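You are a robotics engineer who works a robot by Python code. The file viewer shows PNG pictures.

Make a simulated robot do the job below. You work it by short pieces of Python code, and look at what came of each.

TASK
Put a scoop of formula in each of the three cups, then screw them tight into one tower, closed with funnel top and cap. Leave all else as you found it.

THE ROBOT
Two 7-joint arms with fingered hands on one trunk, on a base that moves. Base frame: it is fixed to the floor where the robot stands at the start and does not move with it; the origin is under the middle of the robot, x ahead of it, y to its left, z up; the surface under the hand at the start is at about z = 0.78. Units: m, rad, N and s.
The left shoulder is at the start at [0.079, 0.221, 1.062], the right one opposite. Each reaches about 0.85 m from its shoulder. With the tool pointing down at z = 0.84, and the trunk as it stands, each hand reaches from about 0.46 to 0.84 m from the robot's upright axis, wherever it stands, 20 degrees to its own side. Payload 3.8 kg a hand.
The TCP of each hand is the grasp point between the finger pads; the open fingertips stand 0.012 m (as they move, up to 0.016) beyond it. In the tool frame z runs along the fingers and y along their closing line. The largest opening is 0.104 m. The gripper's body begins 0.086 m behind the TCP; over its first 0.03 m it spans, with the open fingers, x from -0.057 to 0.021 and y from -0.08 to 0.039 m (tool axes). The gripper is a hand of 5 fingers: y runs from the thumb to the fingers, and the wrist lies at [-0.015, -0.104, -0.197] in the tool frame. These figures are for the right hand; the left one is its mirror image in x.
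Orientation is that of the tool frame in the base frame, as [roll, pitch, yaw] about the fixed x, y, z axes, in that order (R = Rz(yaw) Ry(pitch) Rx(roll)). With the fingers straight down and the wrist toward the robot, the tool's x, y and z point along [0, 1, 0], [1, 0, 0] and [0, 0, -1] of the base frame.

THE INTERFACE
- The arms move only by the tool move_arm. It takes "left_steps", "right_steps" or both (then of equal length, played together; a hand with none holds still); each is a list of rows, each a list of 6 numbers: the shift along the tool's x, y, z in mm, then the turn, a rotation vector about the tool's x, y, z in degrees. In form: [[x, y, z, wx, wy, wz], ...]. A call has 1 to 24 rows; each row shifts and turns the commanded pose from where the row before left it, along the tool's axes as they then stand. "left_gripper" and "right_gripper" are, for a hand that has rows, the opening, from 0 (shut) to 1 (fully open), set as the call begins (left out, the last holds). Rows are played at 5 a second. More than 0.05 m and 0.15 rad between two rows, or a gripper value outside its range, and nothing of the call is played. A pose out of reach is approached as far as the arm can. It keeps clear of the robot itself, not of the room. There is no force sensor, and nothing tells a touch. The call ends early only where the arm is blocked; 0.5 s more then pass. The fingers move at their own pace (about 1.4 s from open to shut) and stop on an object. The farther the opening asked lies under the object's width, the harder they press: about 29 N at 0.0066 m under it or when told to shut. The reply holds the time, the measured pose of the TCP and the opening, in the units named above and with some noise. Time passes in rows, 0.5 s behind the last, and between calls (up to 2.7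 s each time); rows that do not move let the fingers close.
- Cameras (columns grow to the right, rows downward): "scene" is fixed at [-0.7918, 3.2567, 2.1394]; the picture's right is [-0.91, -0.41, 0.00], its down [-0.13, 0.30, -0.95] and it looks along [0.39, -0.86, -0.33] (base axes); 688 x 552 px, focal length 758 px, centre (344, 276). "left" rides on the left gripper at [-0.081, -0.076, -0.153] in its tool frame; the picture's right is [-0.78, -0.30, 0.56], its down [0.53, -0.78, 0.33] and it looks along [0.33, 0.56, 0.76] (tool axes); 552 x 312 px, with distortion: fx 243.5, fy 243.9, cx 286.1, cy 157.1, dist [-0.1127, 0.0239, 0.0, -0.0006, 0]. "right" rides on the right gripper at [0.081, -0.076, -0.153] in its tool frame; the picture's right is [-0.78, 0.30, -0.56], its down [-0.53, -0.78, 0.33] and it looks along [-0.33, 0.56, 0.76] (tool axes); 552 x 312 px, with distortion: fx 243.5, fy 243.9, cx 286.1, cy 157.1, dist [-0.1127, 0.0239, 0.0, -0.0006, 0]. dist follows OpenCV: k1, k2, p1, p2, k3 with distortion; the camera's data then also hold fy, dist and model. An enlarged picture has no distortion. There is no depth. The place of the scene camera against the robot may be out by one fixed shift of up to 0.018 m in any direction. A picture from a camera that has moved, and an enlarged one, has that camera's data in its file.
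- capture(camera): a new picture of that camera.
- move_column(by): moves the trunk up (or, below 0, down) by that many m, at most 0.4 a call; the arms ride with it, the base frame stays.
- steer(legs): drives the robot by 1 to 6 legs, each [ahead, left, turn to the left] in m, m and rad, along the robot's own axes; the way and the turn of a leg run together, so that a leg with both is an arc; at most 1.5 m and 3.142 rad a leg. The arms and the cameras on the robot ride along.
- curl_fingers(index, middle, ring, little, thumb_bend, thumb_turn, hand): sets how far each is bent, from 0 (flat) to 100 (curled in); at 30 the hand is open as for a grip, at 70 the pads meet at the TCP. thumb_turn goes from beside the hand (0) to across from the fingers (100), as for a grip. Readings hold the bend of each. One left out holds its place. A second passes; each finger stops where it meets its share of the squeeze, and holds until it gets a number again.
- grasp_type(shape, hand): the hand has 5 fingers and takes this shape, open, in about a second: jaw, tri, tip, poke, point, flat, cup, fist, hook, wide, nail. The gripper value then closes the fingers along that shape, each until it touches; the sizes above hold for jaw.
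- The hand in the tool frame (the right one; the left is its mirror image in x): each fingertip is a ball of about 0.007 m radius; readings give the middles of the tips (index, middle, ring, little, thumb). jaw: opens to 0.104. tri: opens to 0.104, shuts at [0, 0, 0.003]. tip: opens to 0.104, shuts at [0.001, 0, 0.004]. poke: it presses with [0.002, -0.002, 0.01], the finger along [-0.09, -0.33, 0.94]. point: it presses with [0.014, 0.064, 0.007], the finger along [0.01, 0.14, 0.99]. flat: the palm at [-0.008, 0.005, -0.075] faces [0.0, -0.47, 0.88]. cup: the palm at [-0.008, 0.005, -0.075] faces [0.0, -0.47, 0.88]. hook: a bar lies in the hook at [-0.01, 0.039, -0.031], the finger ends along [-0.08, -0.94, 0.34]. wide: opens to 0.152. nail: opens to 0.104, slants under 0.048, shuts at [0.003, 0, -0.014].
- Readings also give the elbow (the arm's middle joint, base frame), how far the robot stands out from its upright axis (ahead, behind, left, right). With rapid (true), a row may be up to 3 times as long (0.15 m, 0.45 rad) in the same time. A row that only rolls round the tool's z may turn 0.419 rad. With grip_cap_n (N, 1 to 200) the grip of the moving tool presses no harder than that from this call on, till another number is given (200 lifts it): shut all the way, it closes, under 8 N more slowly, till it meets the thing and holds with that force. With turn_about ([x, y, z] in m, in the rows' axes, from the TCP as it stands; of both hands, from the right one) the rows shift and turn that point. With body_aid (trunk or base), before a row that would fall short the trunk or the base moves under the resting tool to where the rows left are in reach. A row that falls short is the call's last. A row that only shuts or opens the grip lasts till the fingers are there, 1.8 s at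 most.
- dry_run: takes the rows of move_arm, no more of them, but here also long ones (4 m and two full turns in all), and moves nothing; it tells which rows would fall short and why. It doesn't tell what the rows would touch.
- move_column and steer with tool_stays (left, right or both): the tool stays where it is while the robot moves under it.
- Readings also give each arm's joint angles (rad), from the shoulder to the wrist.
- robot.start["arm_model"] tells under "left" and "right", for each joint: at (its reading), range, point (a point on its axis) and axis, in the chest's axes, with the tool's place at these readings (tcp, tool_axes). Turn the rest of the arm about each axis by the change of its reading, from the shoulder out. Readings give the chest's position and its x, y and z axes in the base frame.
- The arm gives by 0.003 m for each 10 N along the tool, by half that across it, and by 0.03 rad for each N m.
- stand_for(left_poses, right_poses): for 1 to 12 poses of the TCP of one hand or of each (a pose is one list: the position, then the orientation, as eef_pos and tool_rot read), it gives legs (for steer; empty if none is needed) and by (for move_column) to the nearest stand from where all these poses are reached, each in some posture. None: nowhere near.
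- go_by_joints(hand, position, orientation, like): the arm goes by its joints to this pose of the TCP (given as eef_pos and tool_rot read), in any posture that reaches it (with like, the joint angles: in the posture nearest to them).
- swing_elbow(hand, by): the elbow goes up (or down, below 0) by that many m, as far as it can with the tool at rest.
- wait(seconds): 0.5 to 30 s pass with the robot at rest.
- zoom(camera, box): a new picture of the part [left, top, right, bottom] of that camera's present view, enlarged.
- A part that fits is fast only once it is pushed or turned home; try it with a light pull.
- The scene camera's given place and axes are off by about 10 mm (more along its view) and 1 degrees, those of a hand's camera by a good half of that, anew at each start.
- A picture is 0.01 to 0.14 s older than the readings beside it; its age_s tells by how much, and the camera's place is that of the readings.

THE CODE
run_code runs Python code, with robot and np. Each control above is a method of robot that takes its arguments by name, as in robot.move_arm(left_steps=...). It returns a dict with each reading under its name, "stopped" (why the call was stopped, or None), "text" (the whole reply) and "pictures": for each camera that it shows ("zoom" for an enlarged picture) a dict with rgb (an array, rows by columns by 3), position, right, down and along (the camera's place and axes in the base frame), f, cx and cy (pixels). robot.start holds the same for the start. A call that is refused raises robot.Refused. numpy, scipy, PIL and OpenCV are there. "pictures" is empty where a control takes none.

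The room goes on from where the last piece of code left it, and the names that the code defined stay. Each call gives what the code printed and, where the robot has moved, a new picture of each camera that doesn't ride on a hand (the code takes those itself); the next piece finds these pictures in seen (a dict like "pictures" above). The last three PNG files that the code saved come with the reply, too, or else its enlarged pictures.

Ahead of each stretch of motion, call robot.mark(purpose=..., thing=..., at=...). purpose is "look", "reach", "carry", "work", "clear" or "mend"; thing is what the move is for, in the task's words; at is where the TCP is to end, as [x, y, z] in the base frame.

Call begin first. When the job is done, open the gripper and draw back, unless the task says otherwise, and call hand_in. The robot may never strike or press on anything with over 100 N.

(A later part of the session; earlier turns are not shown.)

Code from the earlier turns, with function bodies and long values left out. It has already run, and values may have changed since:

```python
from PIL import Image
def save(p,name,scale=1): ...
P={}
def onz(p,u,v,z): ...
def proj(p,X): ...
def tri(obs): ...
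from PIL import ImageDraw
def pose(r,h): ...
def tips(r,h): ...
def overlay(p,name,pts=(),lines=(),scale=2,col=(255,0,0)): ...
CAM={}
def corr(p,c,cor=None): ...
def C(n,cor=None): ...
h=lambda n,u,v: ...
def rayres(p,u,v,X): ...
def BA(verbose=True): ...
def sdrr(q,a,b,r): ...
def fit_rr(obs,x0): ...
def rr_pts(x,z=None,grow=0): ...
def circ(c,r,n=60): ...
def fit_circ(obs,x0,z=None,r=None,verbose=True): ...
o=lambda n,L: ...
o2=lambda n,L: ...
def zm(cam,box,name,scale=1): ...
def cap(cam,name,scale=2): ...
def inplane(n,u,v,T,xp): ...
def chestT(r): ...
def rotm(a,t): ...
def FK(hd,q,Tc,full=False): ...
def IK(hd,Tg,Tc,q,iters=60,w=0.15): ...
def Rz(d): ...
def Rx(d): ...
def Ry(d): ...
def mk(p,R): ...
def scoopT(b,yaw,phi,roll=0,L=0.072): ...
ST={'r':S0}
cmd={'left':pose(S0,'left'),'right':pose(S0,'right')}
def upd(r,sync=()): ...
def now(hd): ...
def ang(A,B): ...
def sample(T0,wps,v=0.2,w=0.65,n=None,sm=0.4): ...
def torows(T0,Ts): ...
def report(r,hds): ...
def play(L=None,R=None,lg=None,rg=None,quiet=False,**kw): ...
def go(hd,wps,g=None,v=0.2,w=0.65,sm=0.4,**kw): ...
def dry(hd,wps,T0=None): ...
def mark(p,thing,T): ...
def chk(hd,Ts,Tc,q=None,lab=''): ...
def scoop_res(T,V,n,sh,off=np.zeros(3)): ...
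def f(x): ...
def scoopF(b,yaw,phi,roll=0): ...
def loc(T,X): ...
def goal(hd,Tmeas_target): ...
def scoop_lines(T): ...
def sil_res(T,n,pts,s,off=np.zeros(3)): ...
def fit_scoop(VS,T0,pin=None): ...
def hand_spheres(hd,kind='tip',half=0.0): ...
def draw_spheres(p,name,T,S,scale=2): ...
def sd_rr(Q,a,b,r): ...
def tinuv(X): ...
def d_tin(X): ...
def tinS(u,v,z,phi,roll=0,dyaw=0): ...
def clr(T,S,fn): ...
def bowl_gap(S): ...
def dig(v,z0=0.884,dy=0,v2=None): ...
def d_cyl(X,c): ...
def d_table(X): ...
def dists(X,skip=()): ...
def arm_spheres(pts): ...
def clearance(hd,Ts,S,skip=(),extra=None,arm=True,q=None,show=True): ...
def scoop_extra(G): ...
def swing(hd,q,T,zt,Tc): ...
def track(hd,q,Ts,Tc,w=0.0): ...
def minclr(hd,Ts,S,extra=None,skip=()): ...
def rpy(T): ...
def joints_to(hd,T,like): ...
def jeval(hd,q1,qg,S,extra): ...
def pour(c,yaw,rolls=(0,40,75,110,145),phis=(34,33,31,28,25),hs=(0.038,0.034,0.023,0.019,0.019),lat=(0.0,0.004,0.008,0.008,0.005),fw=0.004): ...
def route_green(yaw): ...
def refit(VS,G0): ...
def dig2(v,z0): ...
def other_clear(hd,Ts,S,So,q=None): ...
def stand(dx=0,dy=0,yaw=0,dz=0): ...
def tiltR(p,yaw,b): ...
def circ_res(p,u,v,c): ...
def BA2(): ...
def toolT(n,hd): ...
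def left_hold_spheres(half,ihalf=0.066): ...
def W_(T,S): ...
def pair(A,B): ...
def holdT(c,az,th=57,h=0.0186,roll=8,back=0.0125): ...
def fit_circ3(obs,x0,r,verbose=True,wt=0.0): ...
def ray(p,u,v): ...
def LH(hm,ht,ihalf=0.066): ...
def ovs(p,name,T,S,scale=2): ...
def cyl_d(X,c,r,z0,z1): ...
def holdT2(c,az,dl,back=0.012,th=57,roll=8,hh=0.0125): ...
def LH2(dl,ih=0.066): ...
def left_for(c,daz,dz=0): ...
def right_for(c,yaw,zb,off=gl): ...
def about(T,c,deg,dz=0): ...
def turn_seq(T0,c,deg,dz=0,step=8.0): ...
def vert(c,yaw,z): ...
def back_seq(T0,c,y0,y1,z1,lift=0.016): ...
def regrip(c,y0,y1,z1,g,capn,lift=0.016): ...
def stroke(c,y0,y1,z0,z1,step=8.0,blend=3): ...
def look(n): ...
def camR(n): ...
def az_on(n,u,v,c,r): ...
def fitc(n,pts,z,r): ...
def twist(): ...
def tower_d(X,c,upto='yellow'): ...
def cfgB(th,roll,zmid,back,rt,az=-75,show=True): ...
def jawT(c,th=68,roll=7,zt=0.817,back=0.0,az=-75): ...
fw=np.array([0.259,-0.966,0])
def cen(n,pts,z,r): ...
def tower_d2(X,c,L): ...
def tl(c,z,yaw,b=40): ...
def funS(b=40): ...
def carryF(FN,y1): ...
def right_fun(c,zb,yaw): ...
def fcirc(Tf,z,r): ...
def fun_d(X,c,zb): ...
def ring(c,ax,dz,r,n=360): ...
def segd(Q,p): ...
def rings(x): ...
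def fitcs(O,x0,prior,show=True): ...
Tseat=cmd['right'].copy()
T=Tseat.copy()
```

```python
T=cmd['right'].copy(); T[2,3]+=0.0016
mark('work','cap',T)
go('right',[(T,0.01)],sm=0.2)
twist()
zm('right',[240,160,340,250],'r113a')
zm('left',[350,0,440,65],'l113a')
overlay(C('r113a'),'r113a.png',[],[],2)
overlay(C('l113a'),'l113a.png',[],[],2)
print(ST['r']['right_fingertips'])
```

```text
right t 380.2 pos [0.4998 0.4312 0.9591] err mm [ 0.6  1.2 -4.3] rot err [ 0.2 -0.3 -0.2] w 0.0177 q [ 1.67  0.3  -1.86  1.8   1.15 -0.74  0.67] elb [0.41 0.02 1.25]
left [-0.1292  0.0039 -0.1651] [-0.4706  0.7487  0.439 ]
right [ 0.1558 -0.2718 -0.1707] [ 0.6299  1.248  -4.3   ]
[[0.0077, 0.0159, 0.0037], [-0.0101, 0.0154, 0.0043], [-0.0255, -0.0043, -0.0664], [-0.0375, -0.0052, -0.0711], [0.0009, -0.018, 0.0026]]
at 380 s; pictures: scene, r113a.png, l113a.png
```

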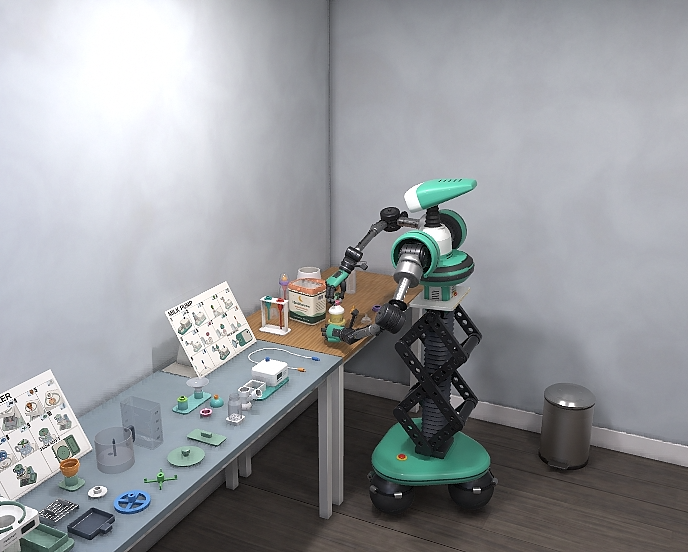

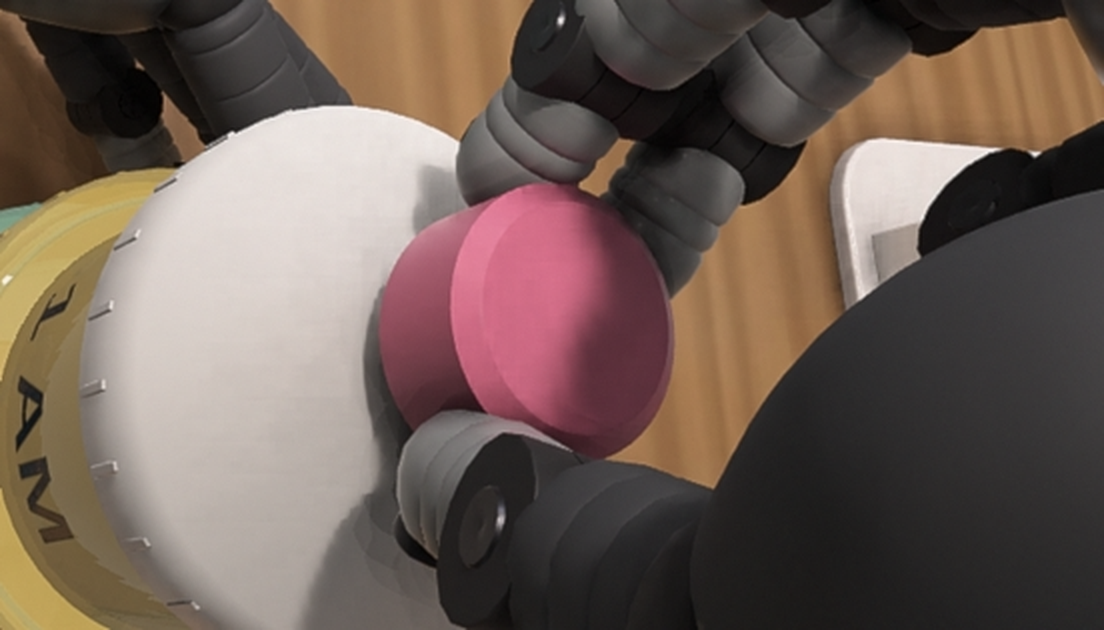

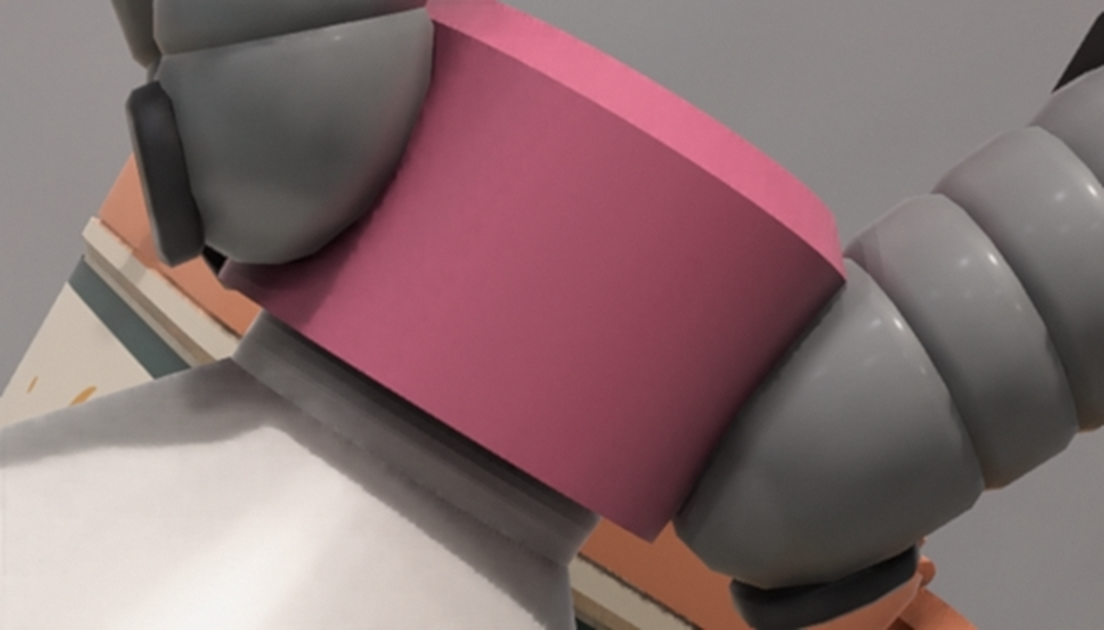

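```python
names=[n for n in P if CAM.get(n) in ('left','right')]
def sheet(ns,fn,cols=4,w=368):
    ims=[Image.fromarray(P[n]['rgb']).resize((w,int(w*P[n]['rgb'].shape[0]/P[n]['rgb'].shape[1]))) for n in ns]
    hh=max(i.size[1] for i in ims); S=Image.new('RGB',(cols*w,hh*int(np.ceil(len(ns)/cols))))
    d=ImageDraw.Draw(S)
    for k,(n,i) in enumerate(zip(ns,ims)):
        S.paste(i,((k%cols)*w,(k//cols)*hh)); d.text(((k%cols)*w+4,(k//cols)*hh+4),n,fill=(255,255,0))
    S.save(fn)
sheet(['z1','z2','z3','z4','z5','z6','z7','z8','z9','z10','z11','z12','z13','z14','z15','z16'],'sh1.png')
sheet(['l49b','r49b','l50','l51','l52','l53','l54','l55','l66','l67','l68','l69','l70','l71','l72','l72b'],'sh2.png')
sheet(['l83','l84','l84b','l85','l86','l86b','l88','l89','l90','l91','l92','l93','l95','l96','l97','l98'],'sh3.png')
```

```text
at 380 s; pictures: sh1.png, sh2.png, sh3.png
```

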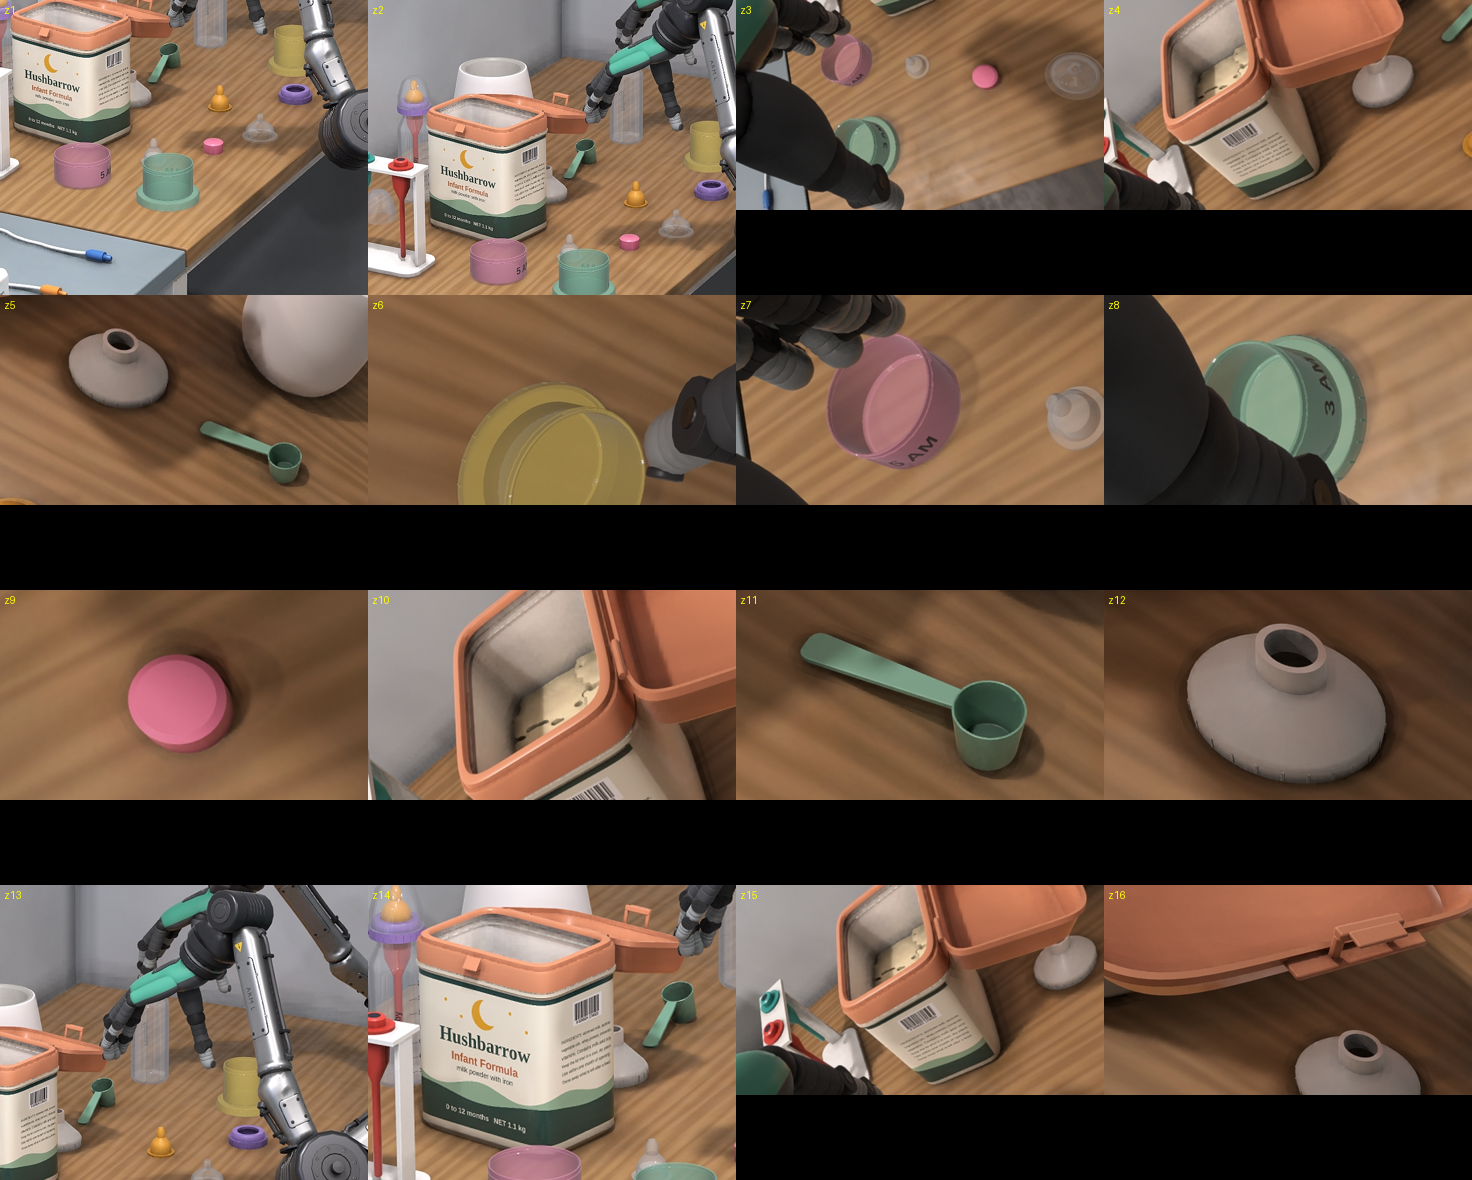

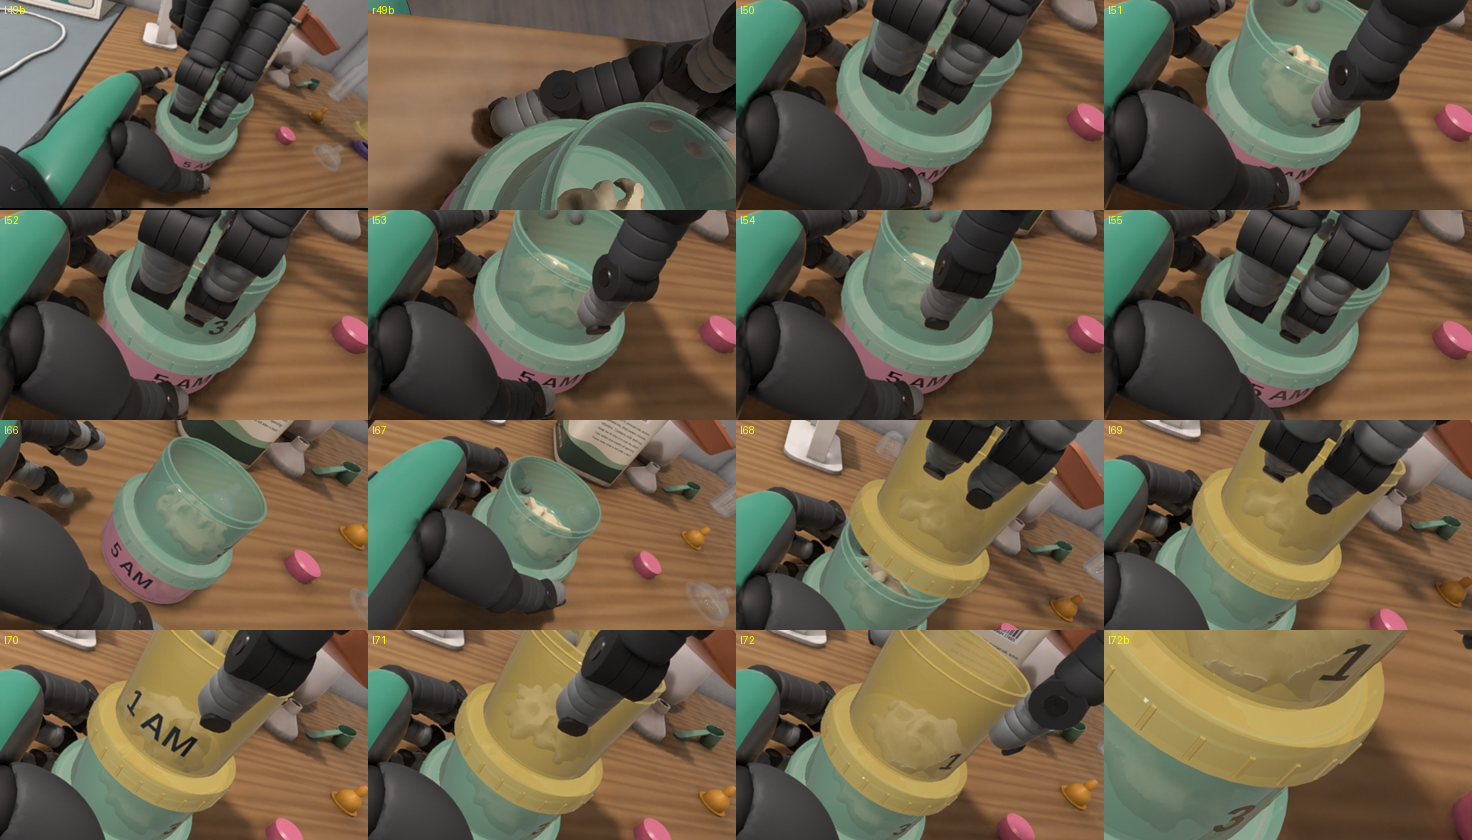

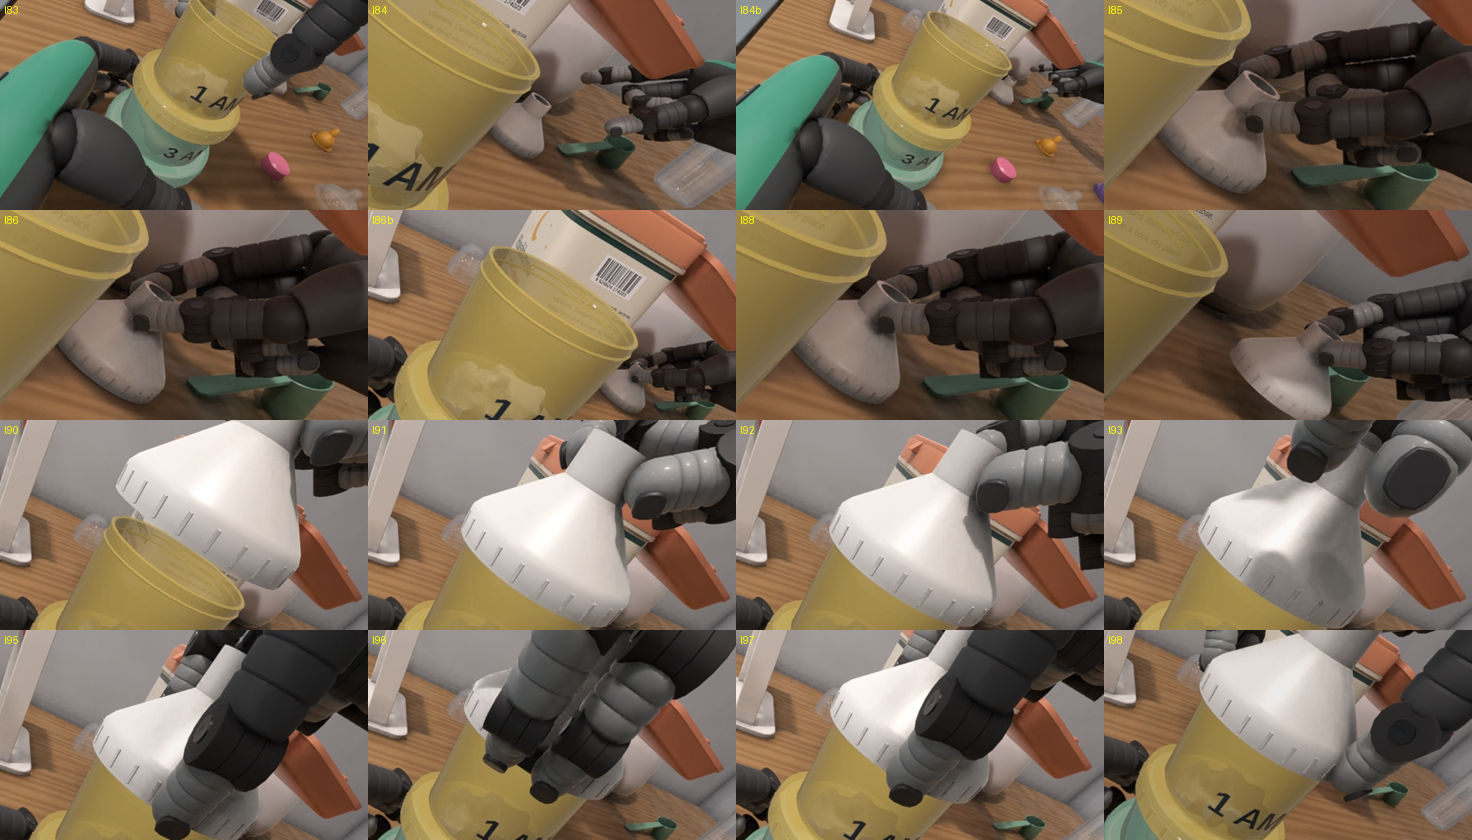

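```python
def bright(n,box,g=0.45,sc=5):
    a=P[n]['rgb'][box[1]:box[3],box[0]:box[2]].astype(float)/255
    a=np.clip(a/0.45,0,1)**g
    return Image.fromarray((a*255).astype(np.uint8)).resize(((box[2]-box[0])*sc,(box[3]-box[1])*sc),Image.BICUBIC)
bright('l104a',(310,0,530,100)).save('b1.png'); bright('l105a',(180,0,430,170),sc=4).save('b2.png')
```

```text
at 380 s; pictures: b1.png, b2.png
```

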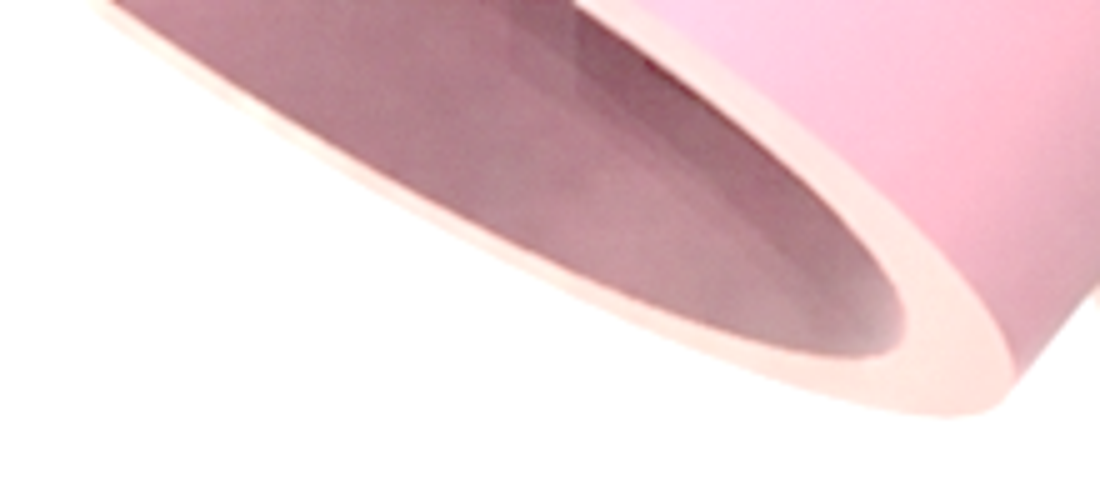

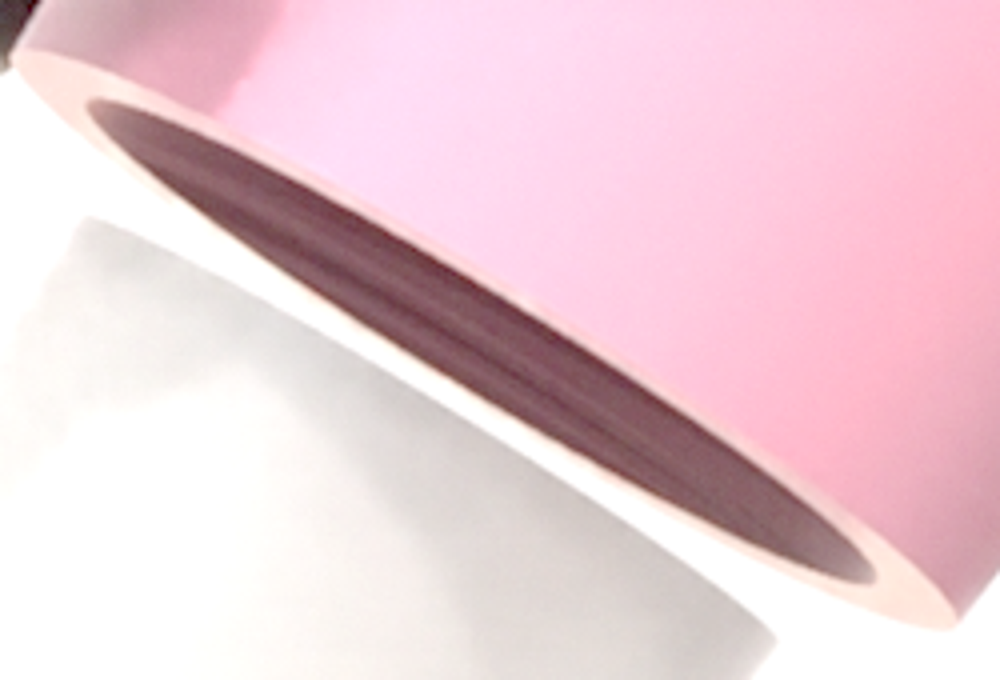

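```python
A=cmd['right'].copy(); N0=A.copy(); N0[2,3]-=0.002
U=N0.copy(); U[2,3]+=0.04
E=vert((0.46,0.22),35,1.06)
s=[N0,N0]+sample(N0,[(U,0.1),(E,0.2)])
clearance('right',s[4:],hand_spheres('right','tri',0.035),skip=('table','cap','pink','green','yellow','funnel'))
mark('clear','cap',E)
play(R=s,rg=0.8)
zm('left',[350,0,440,65],'l114a')
overlay(C('l114a'),'l114a.png',[],[],2)
cap('left','l114'); cap('right','r114')
```

```text
29:spout/h0 39:spout/h0 50:spout/h0 73:spout/h0 106:spout/h0 142:spout/h0 156:tin/h12 158:tin/h12 | margin 0.09 err 0.000
right t 383.0 pos [0.4616 0.2195 1.0572] err mm [ 1.6 -0.5 -2.8] rot err [ 0.2 -0.2 -0. ] w 0.0835 q [ 1.92  1.08 -1.84  2.42  1.16 -1.    0.89] elb [ 0.28 -0.16  1.28]
at 383 s; pictures: scene, l114a.png, l114.png, r114.png
```

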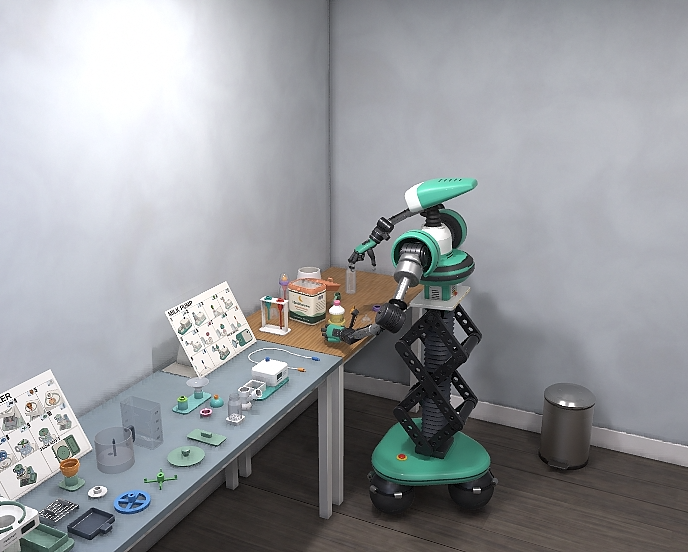

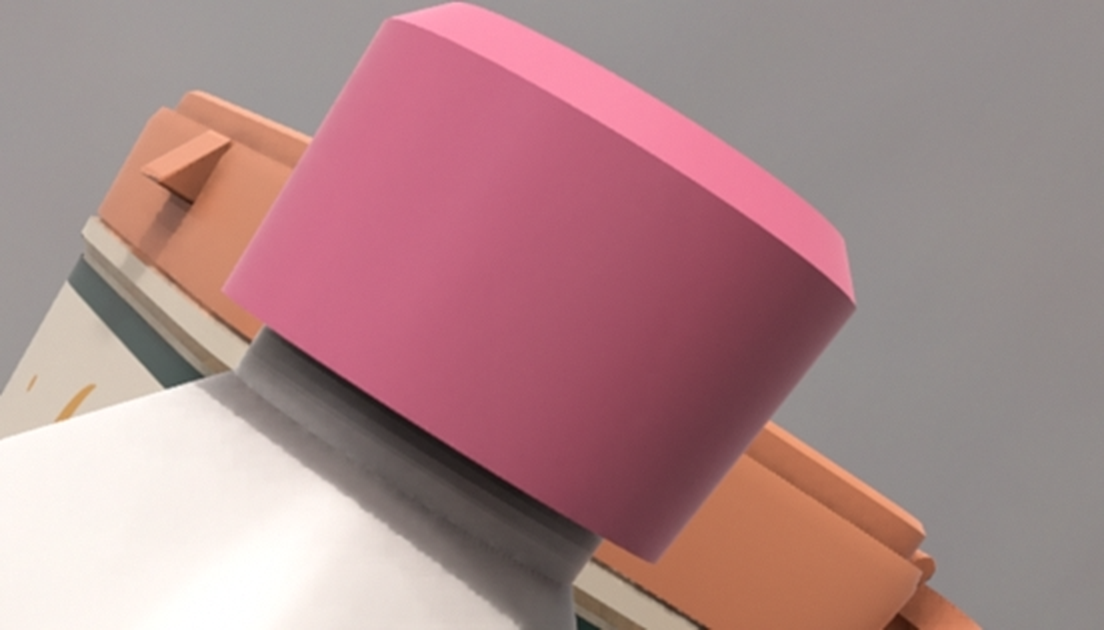

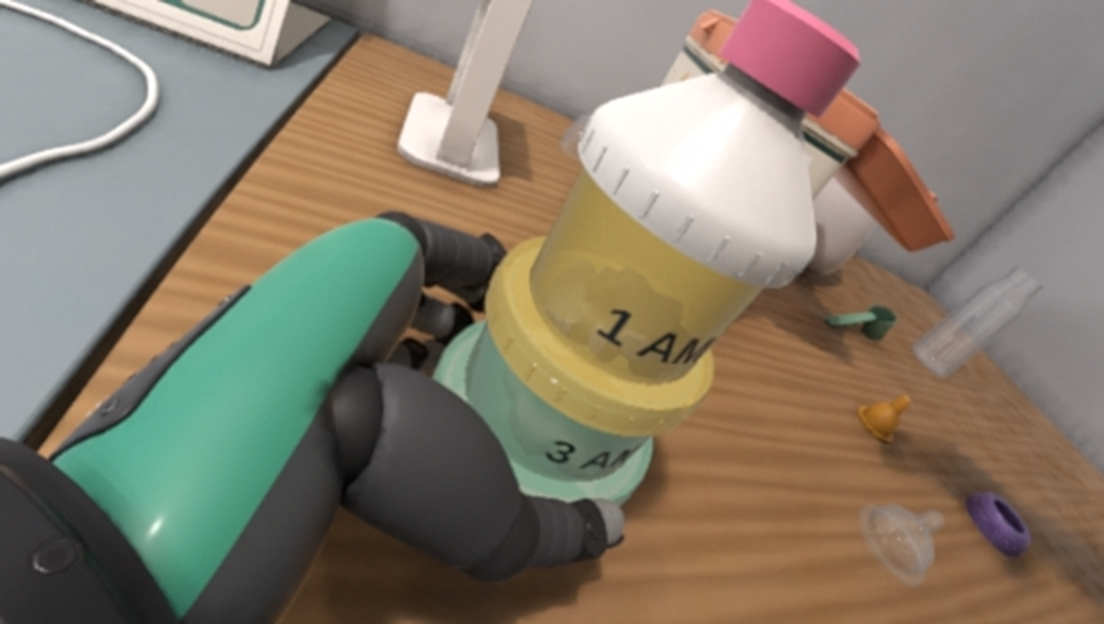

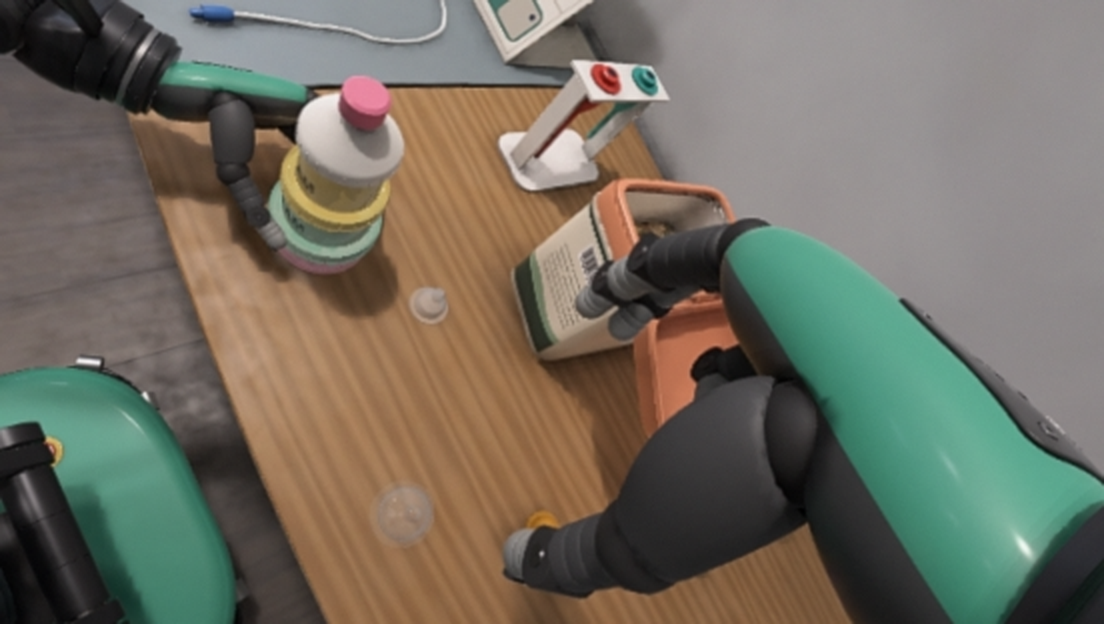

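```python
A=cmd['left'].copy(); f3=np.array([fw[0],fw[1],0.])
B=A.copy(); B[:3,3]-=0.075*f3
E=A.copy(); E[:3,3]+=-0.13*f3+[0,0,0.09]
s=[A,A,A]+sample(A,[(B,0.08),(E,0.15)])
clearance('left',s[6:],hand_spheres('left','jaw',0.052),skip=('table','cap','pink','green','yellow','funnel'))
dry('left',[B,E])
```

```text
15:tower/h0 24:tower/h0 35:tower/h0 47:tower/h0 59:tower/h0 72:tower/h0 81:tower/h0 84:tower/h0 | margin 0.52 err 0.000
left dry: every row is in reach
left fingertips at the last pose, as now bent (base frame): [[0.503, 0.558, 0.922], [0.511, 0.567, 0.907], [0.505, 0.576, 0.893], [0.501, 0.594, 0.886], [0.42, 0.544, 0.907]]
at 383 s; pictures: scene
```

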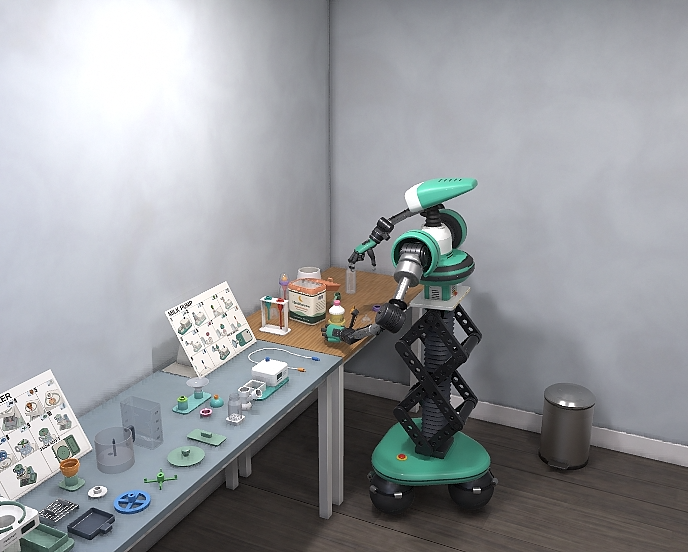

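```python
mark('clear','tower',E)
play(L=s,lg=1.0)
cap('left','l115'); cap('right','r115')
zm('scene',[255,255,400,360],'s115')
```

```text
left t 387.2 pos [0.4583 0.5565 0.9136] err mm [-2.7  2.6  0.3] rot err [-0.1  0.  -0.1] w 0.1029 q [-0.12  1.6  -0.79  2.    1.09  0.59  1.19] elb [0.14 0.82 1.23]
at 387 s; pictures: scene, l115.png, r115.png, s115.png
```

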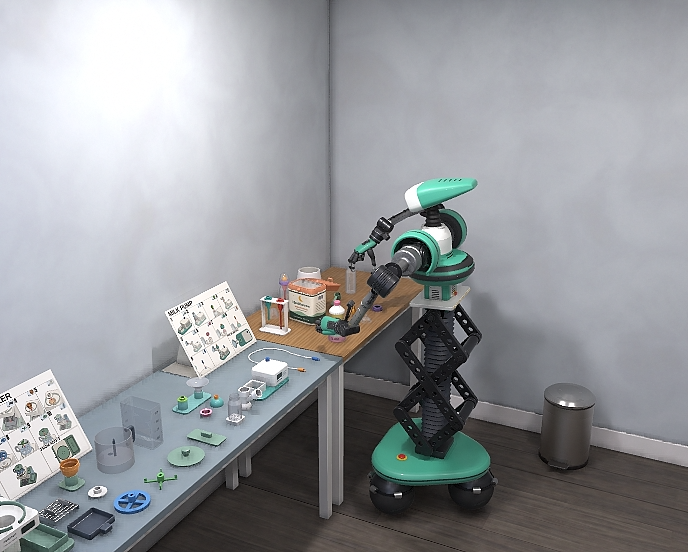

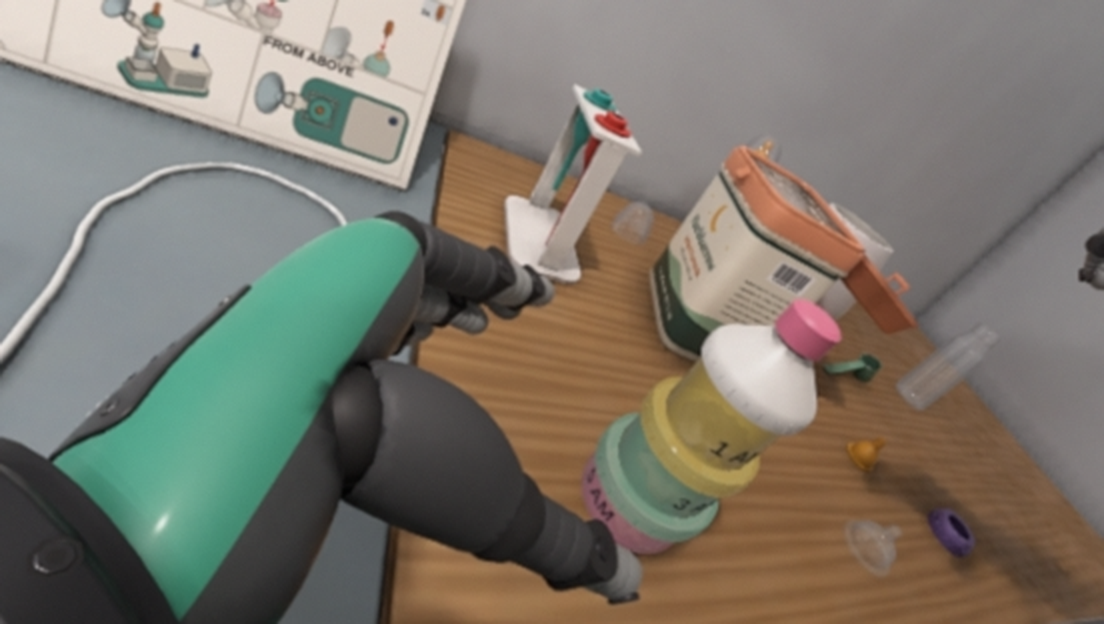

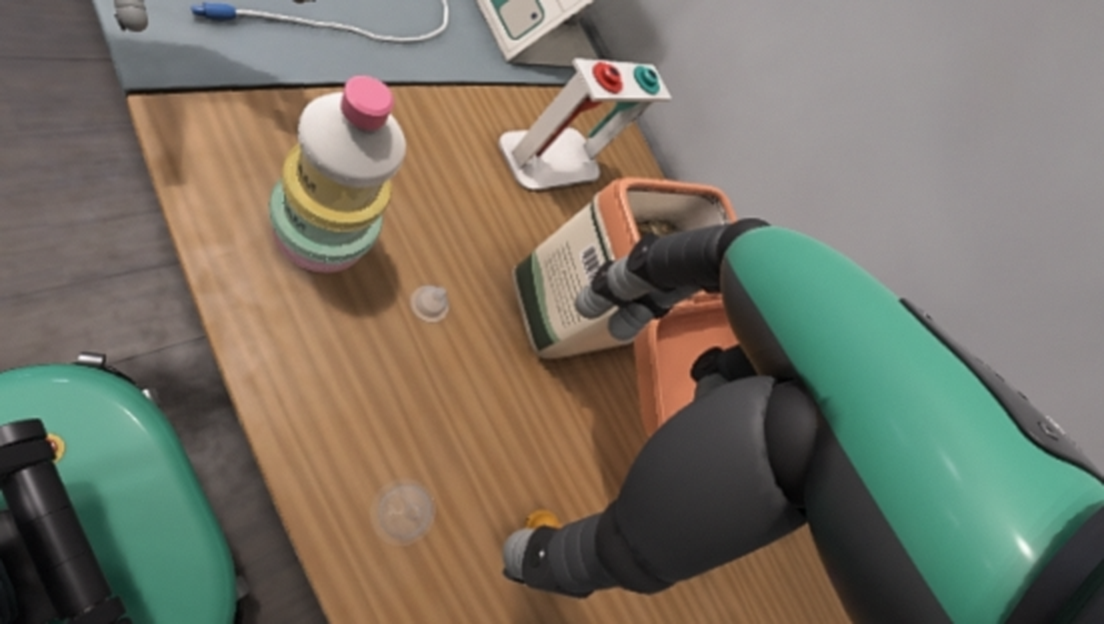

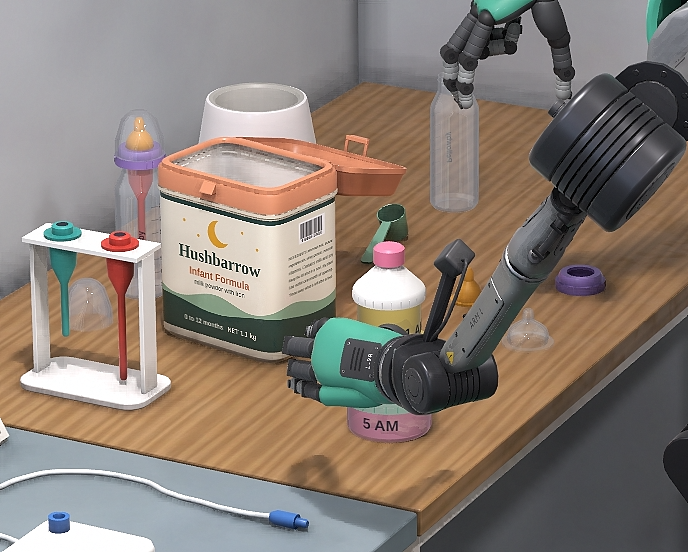

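```python
zm('left',[270,140,450,290],'l116',2)
p1=cap('scene','s116'); a=P['scene0']['rgb'][250:400,170:430]; b=p1['rgb'][250:400,170:430]
Image.fromarray(np.vstack([a,b])).resize((260*4,300*4),Image.LANCZOS).save('cmp.png')
zm('right',[90,20,330,290],'r116',2)
```

```text
at 387 s; pictures: s116.png, cmp.png, r116.png
```

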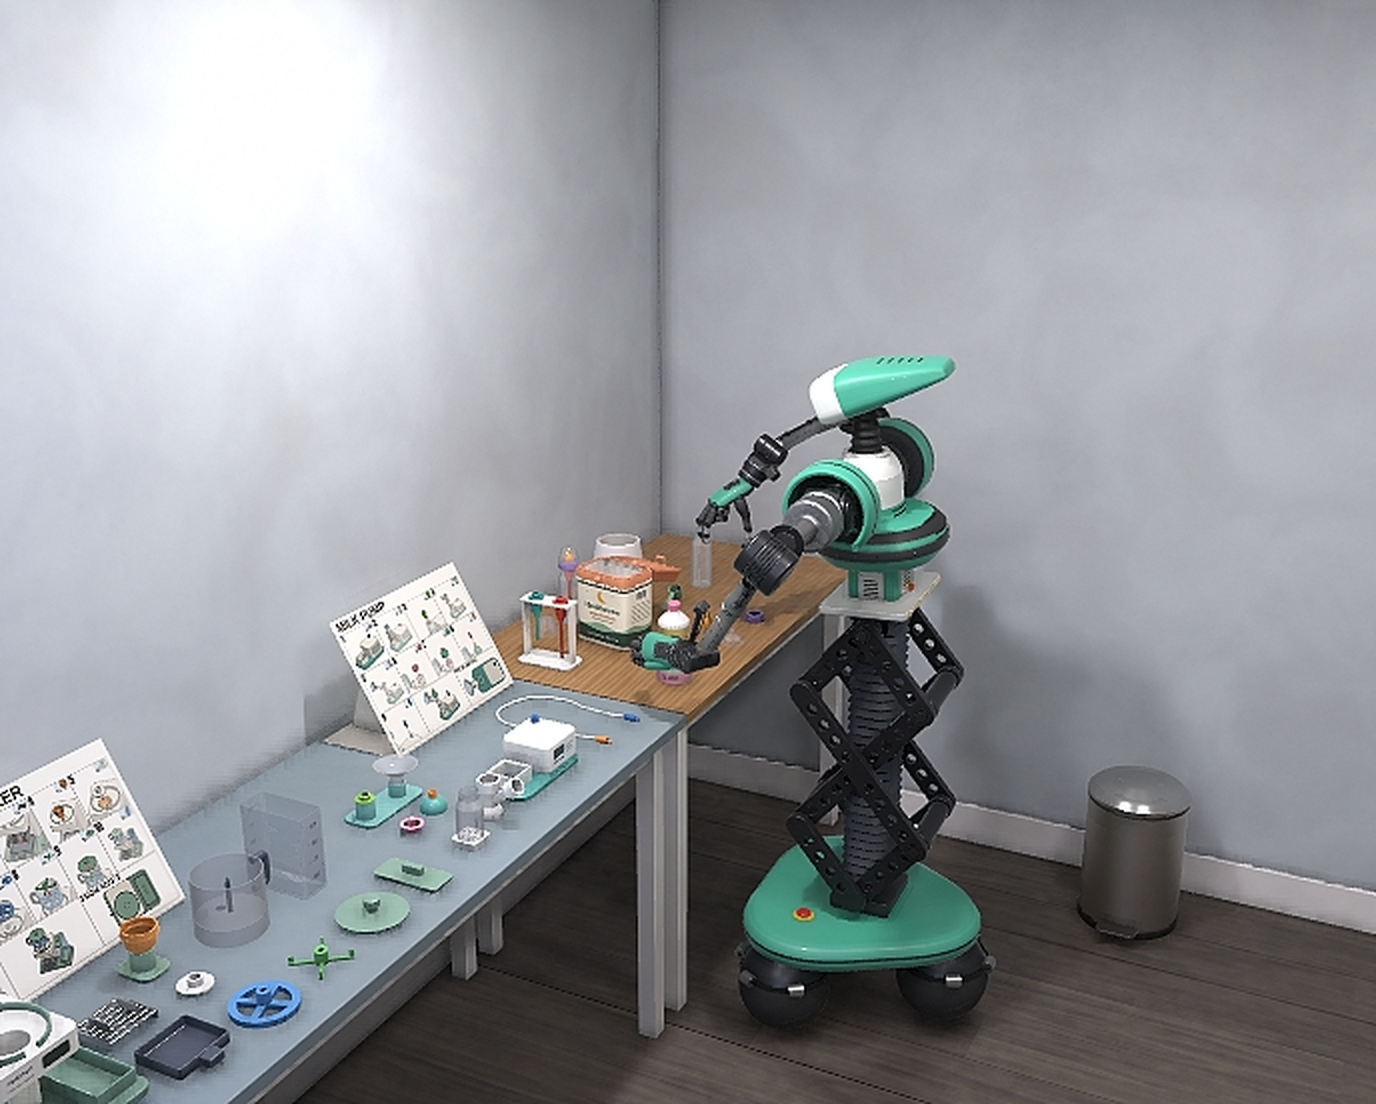

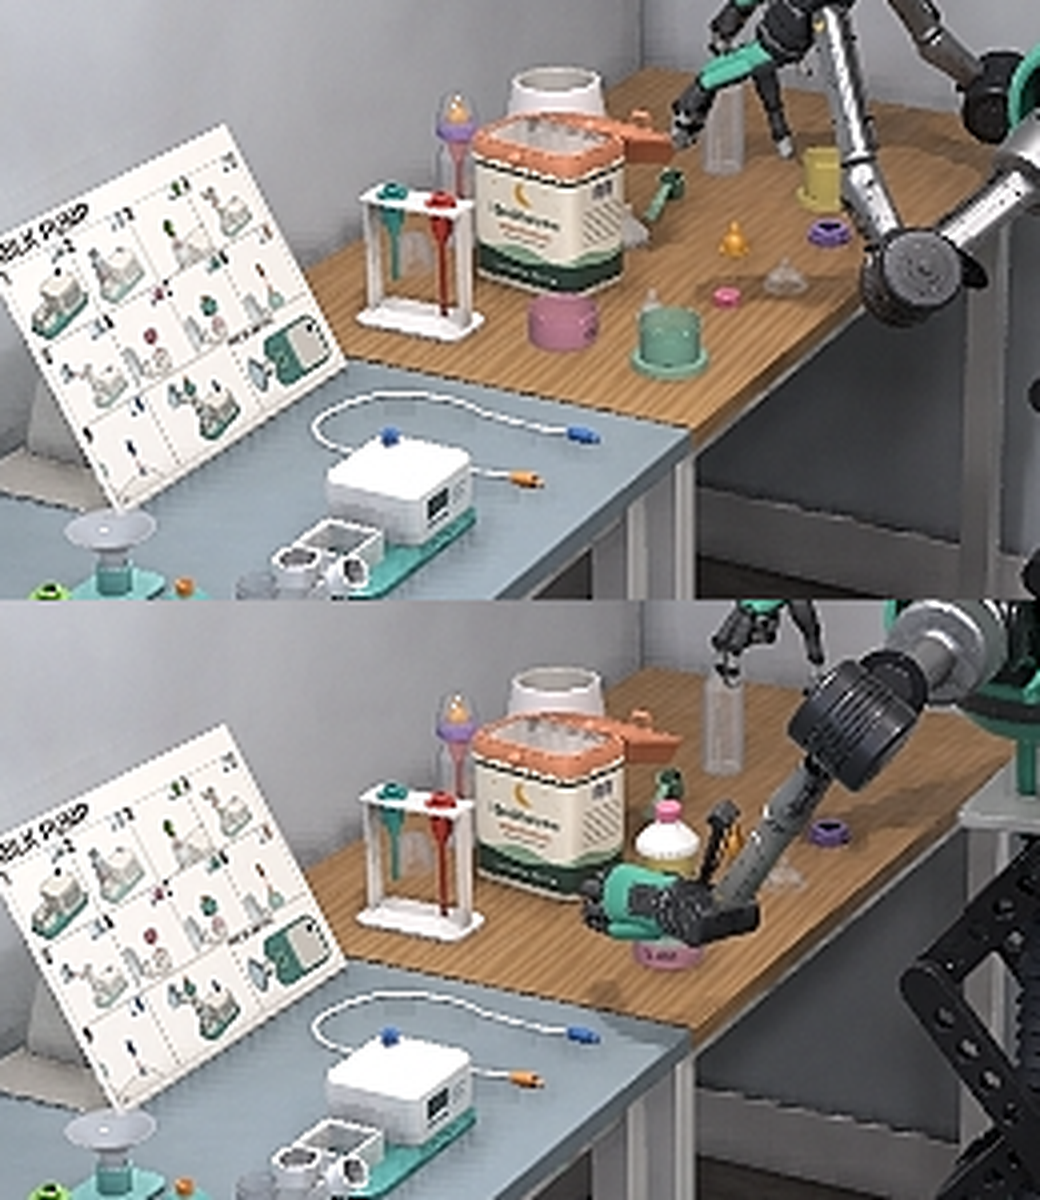

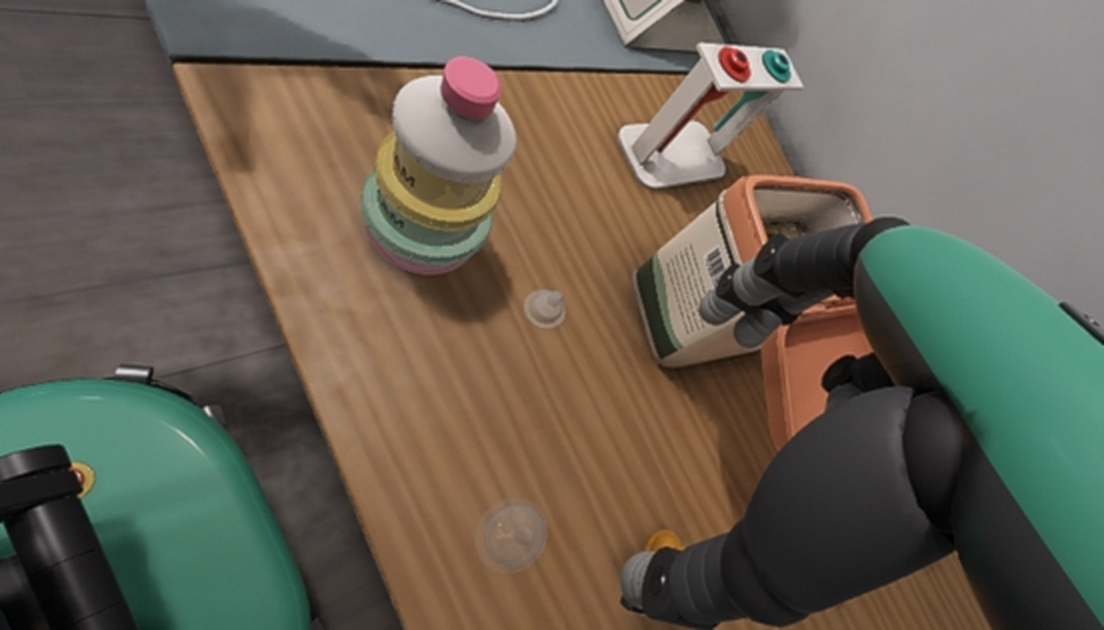

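Request:
hand_in()

```text
Handed in.
```

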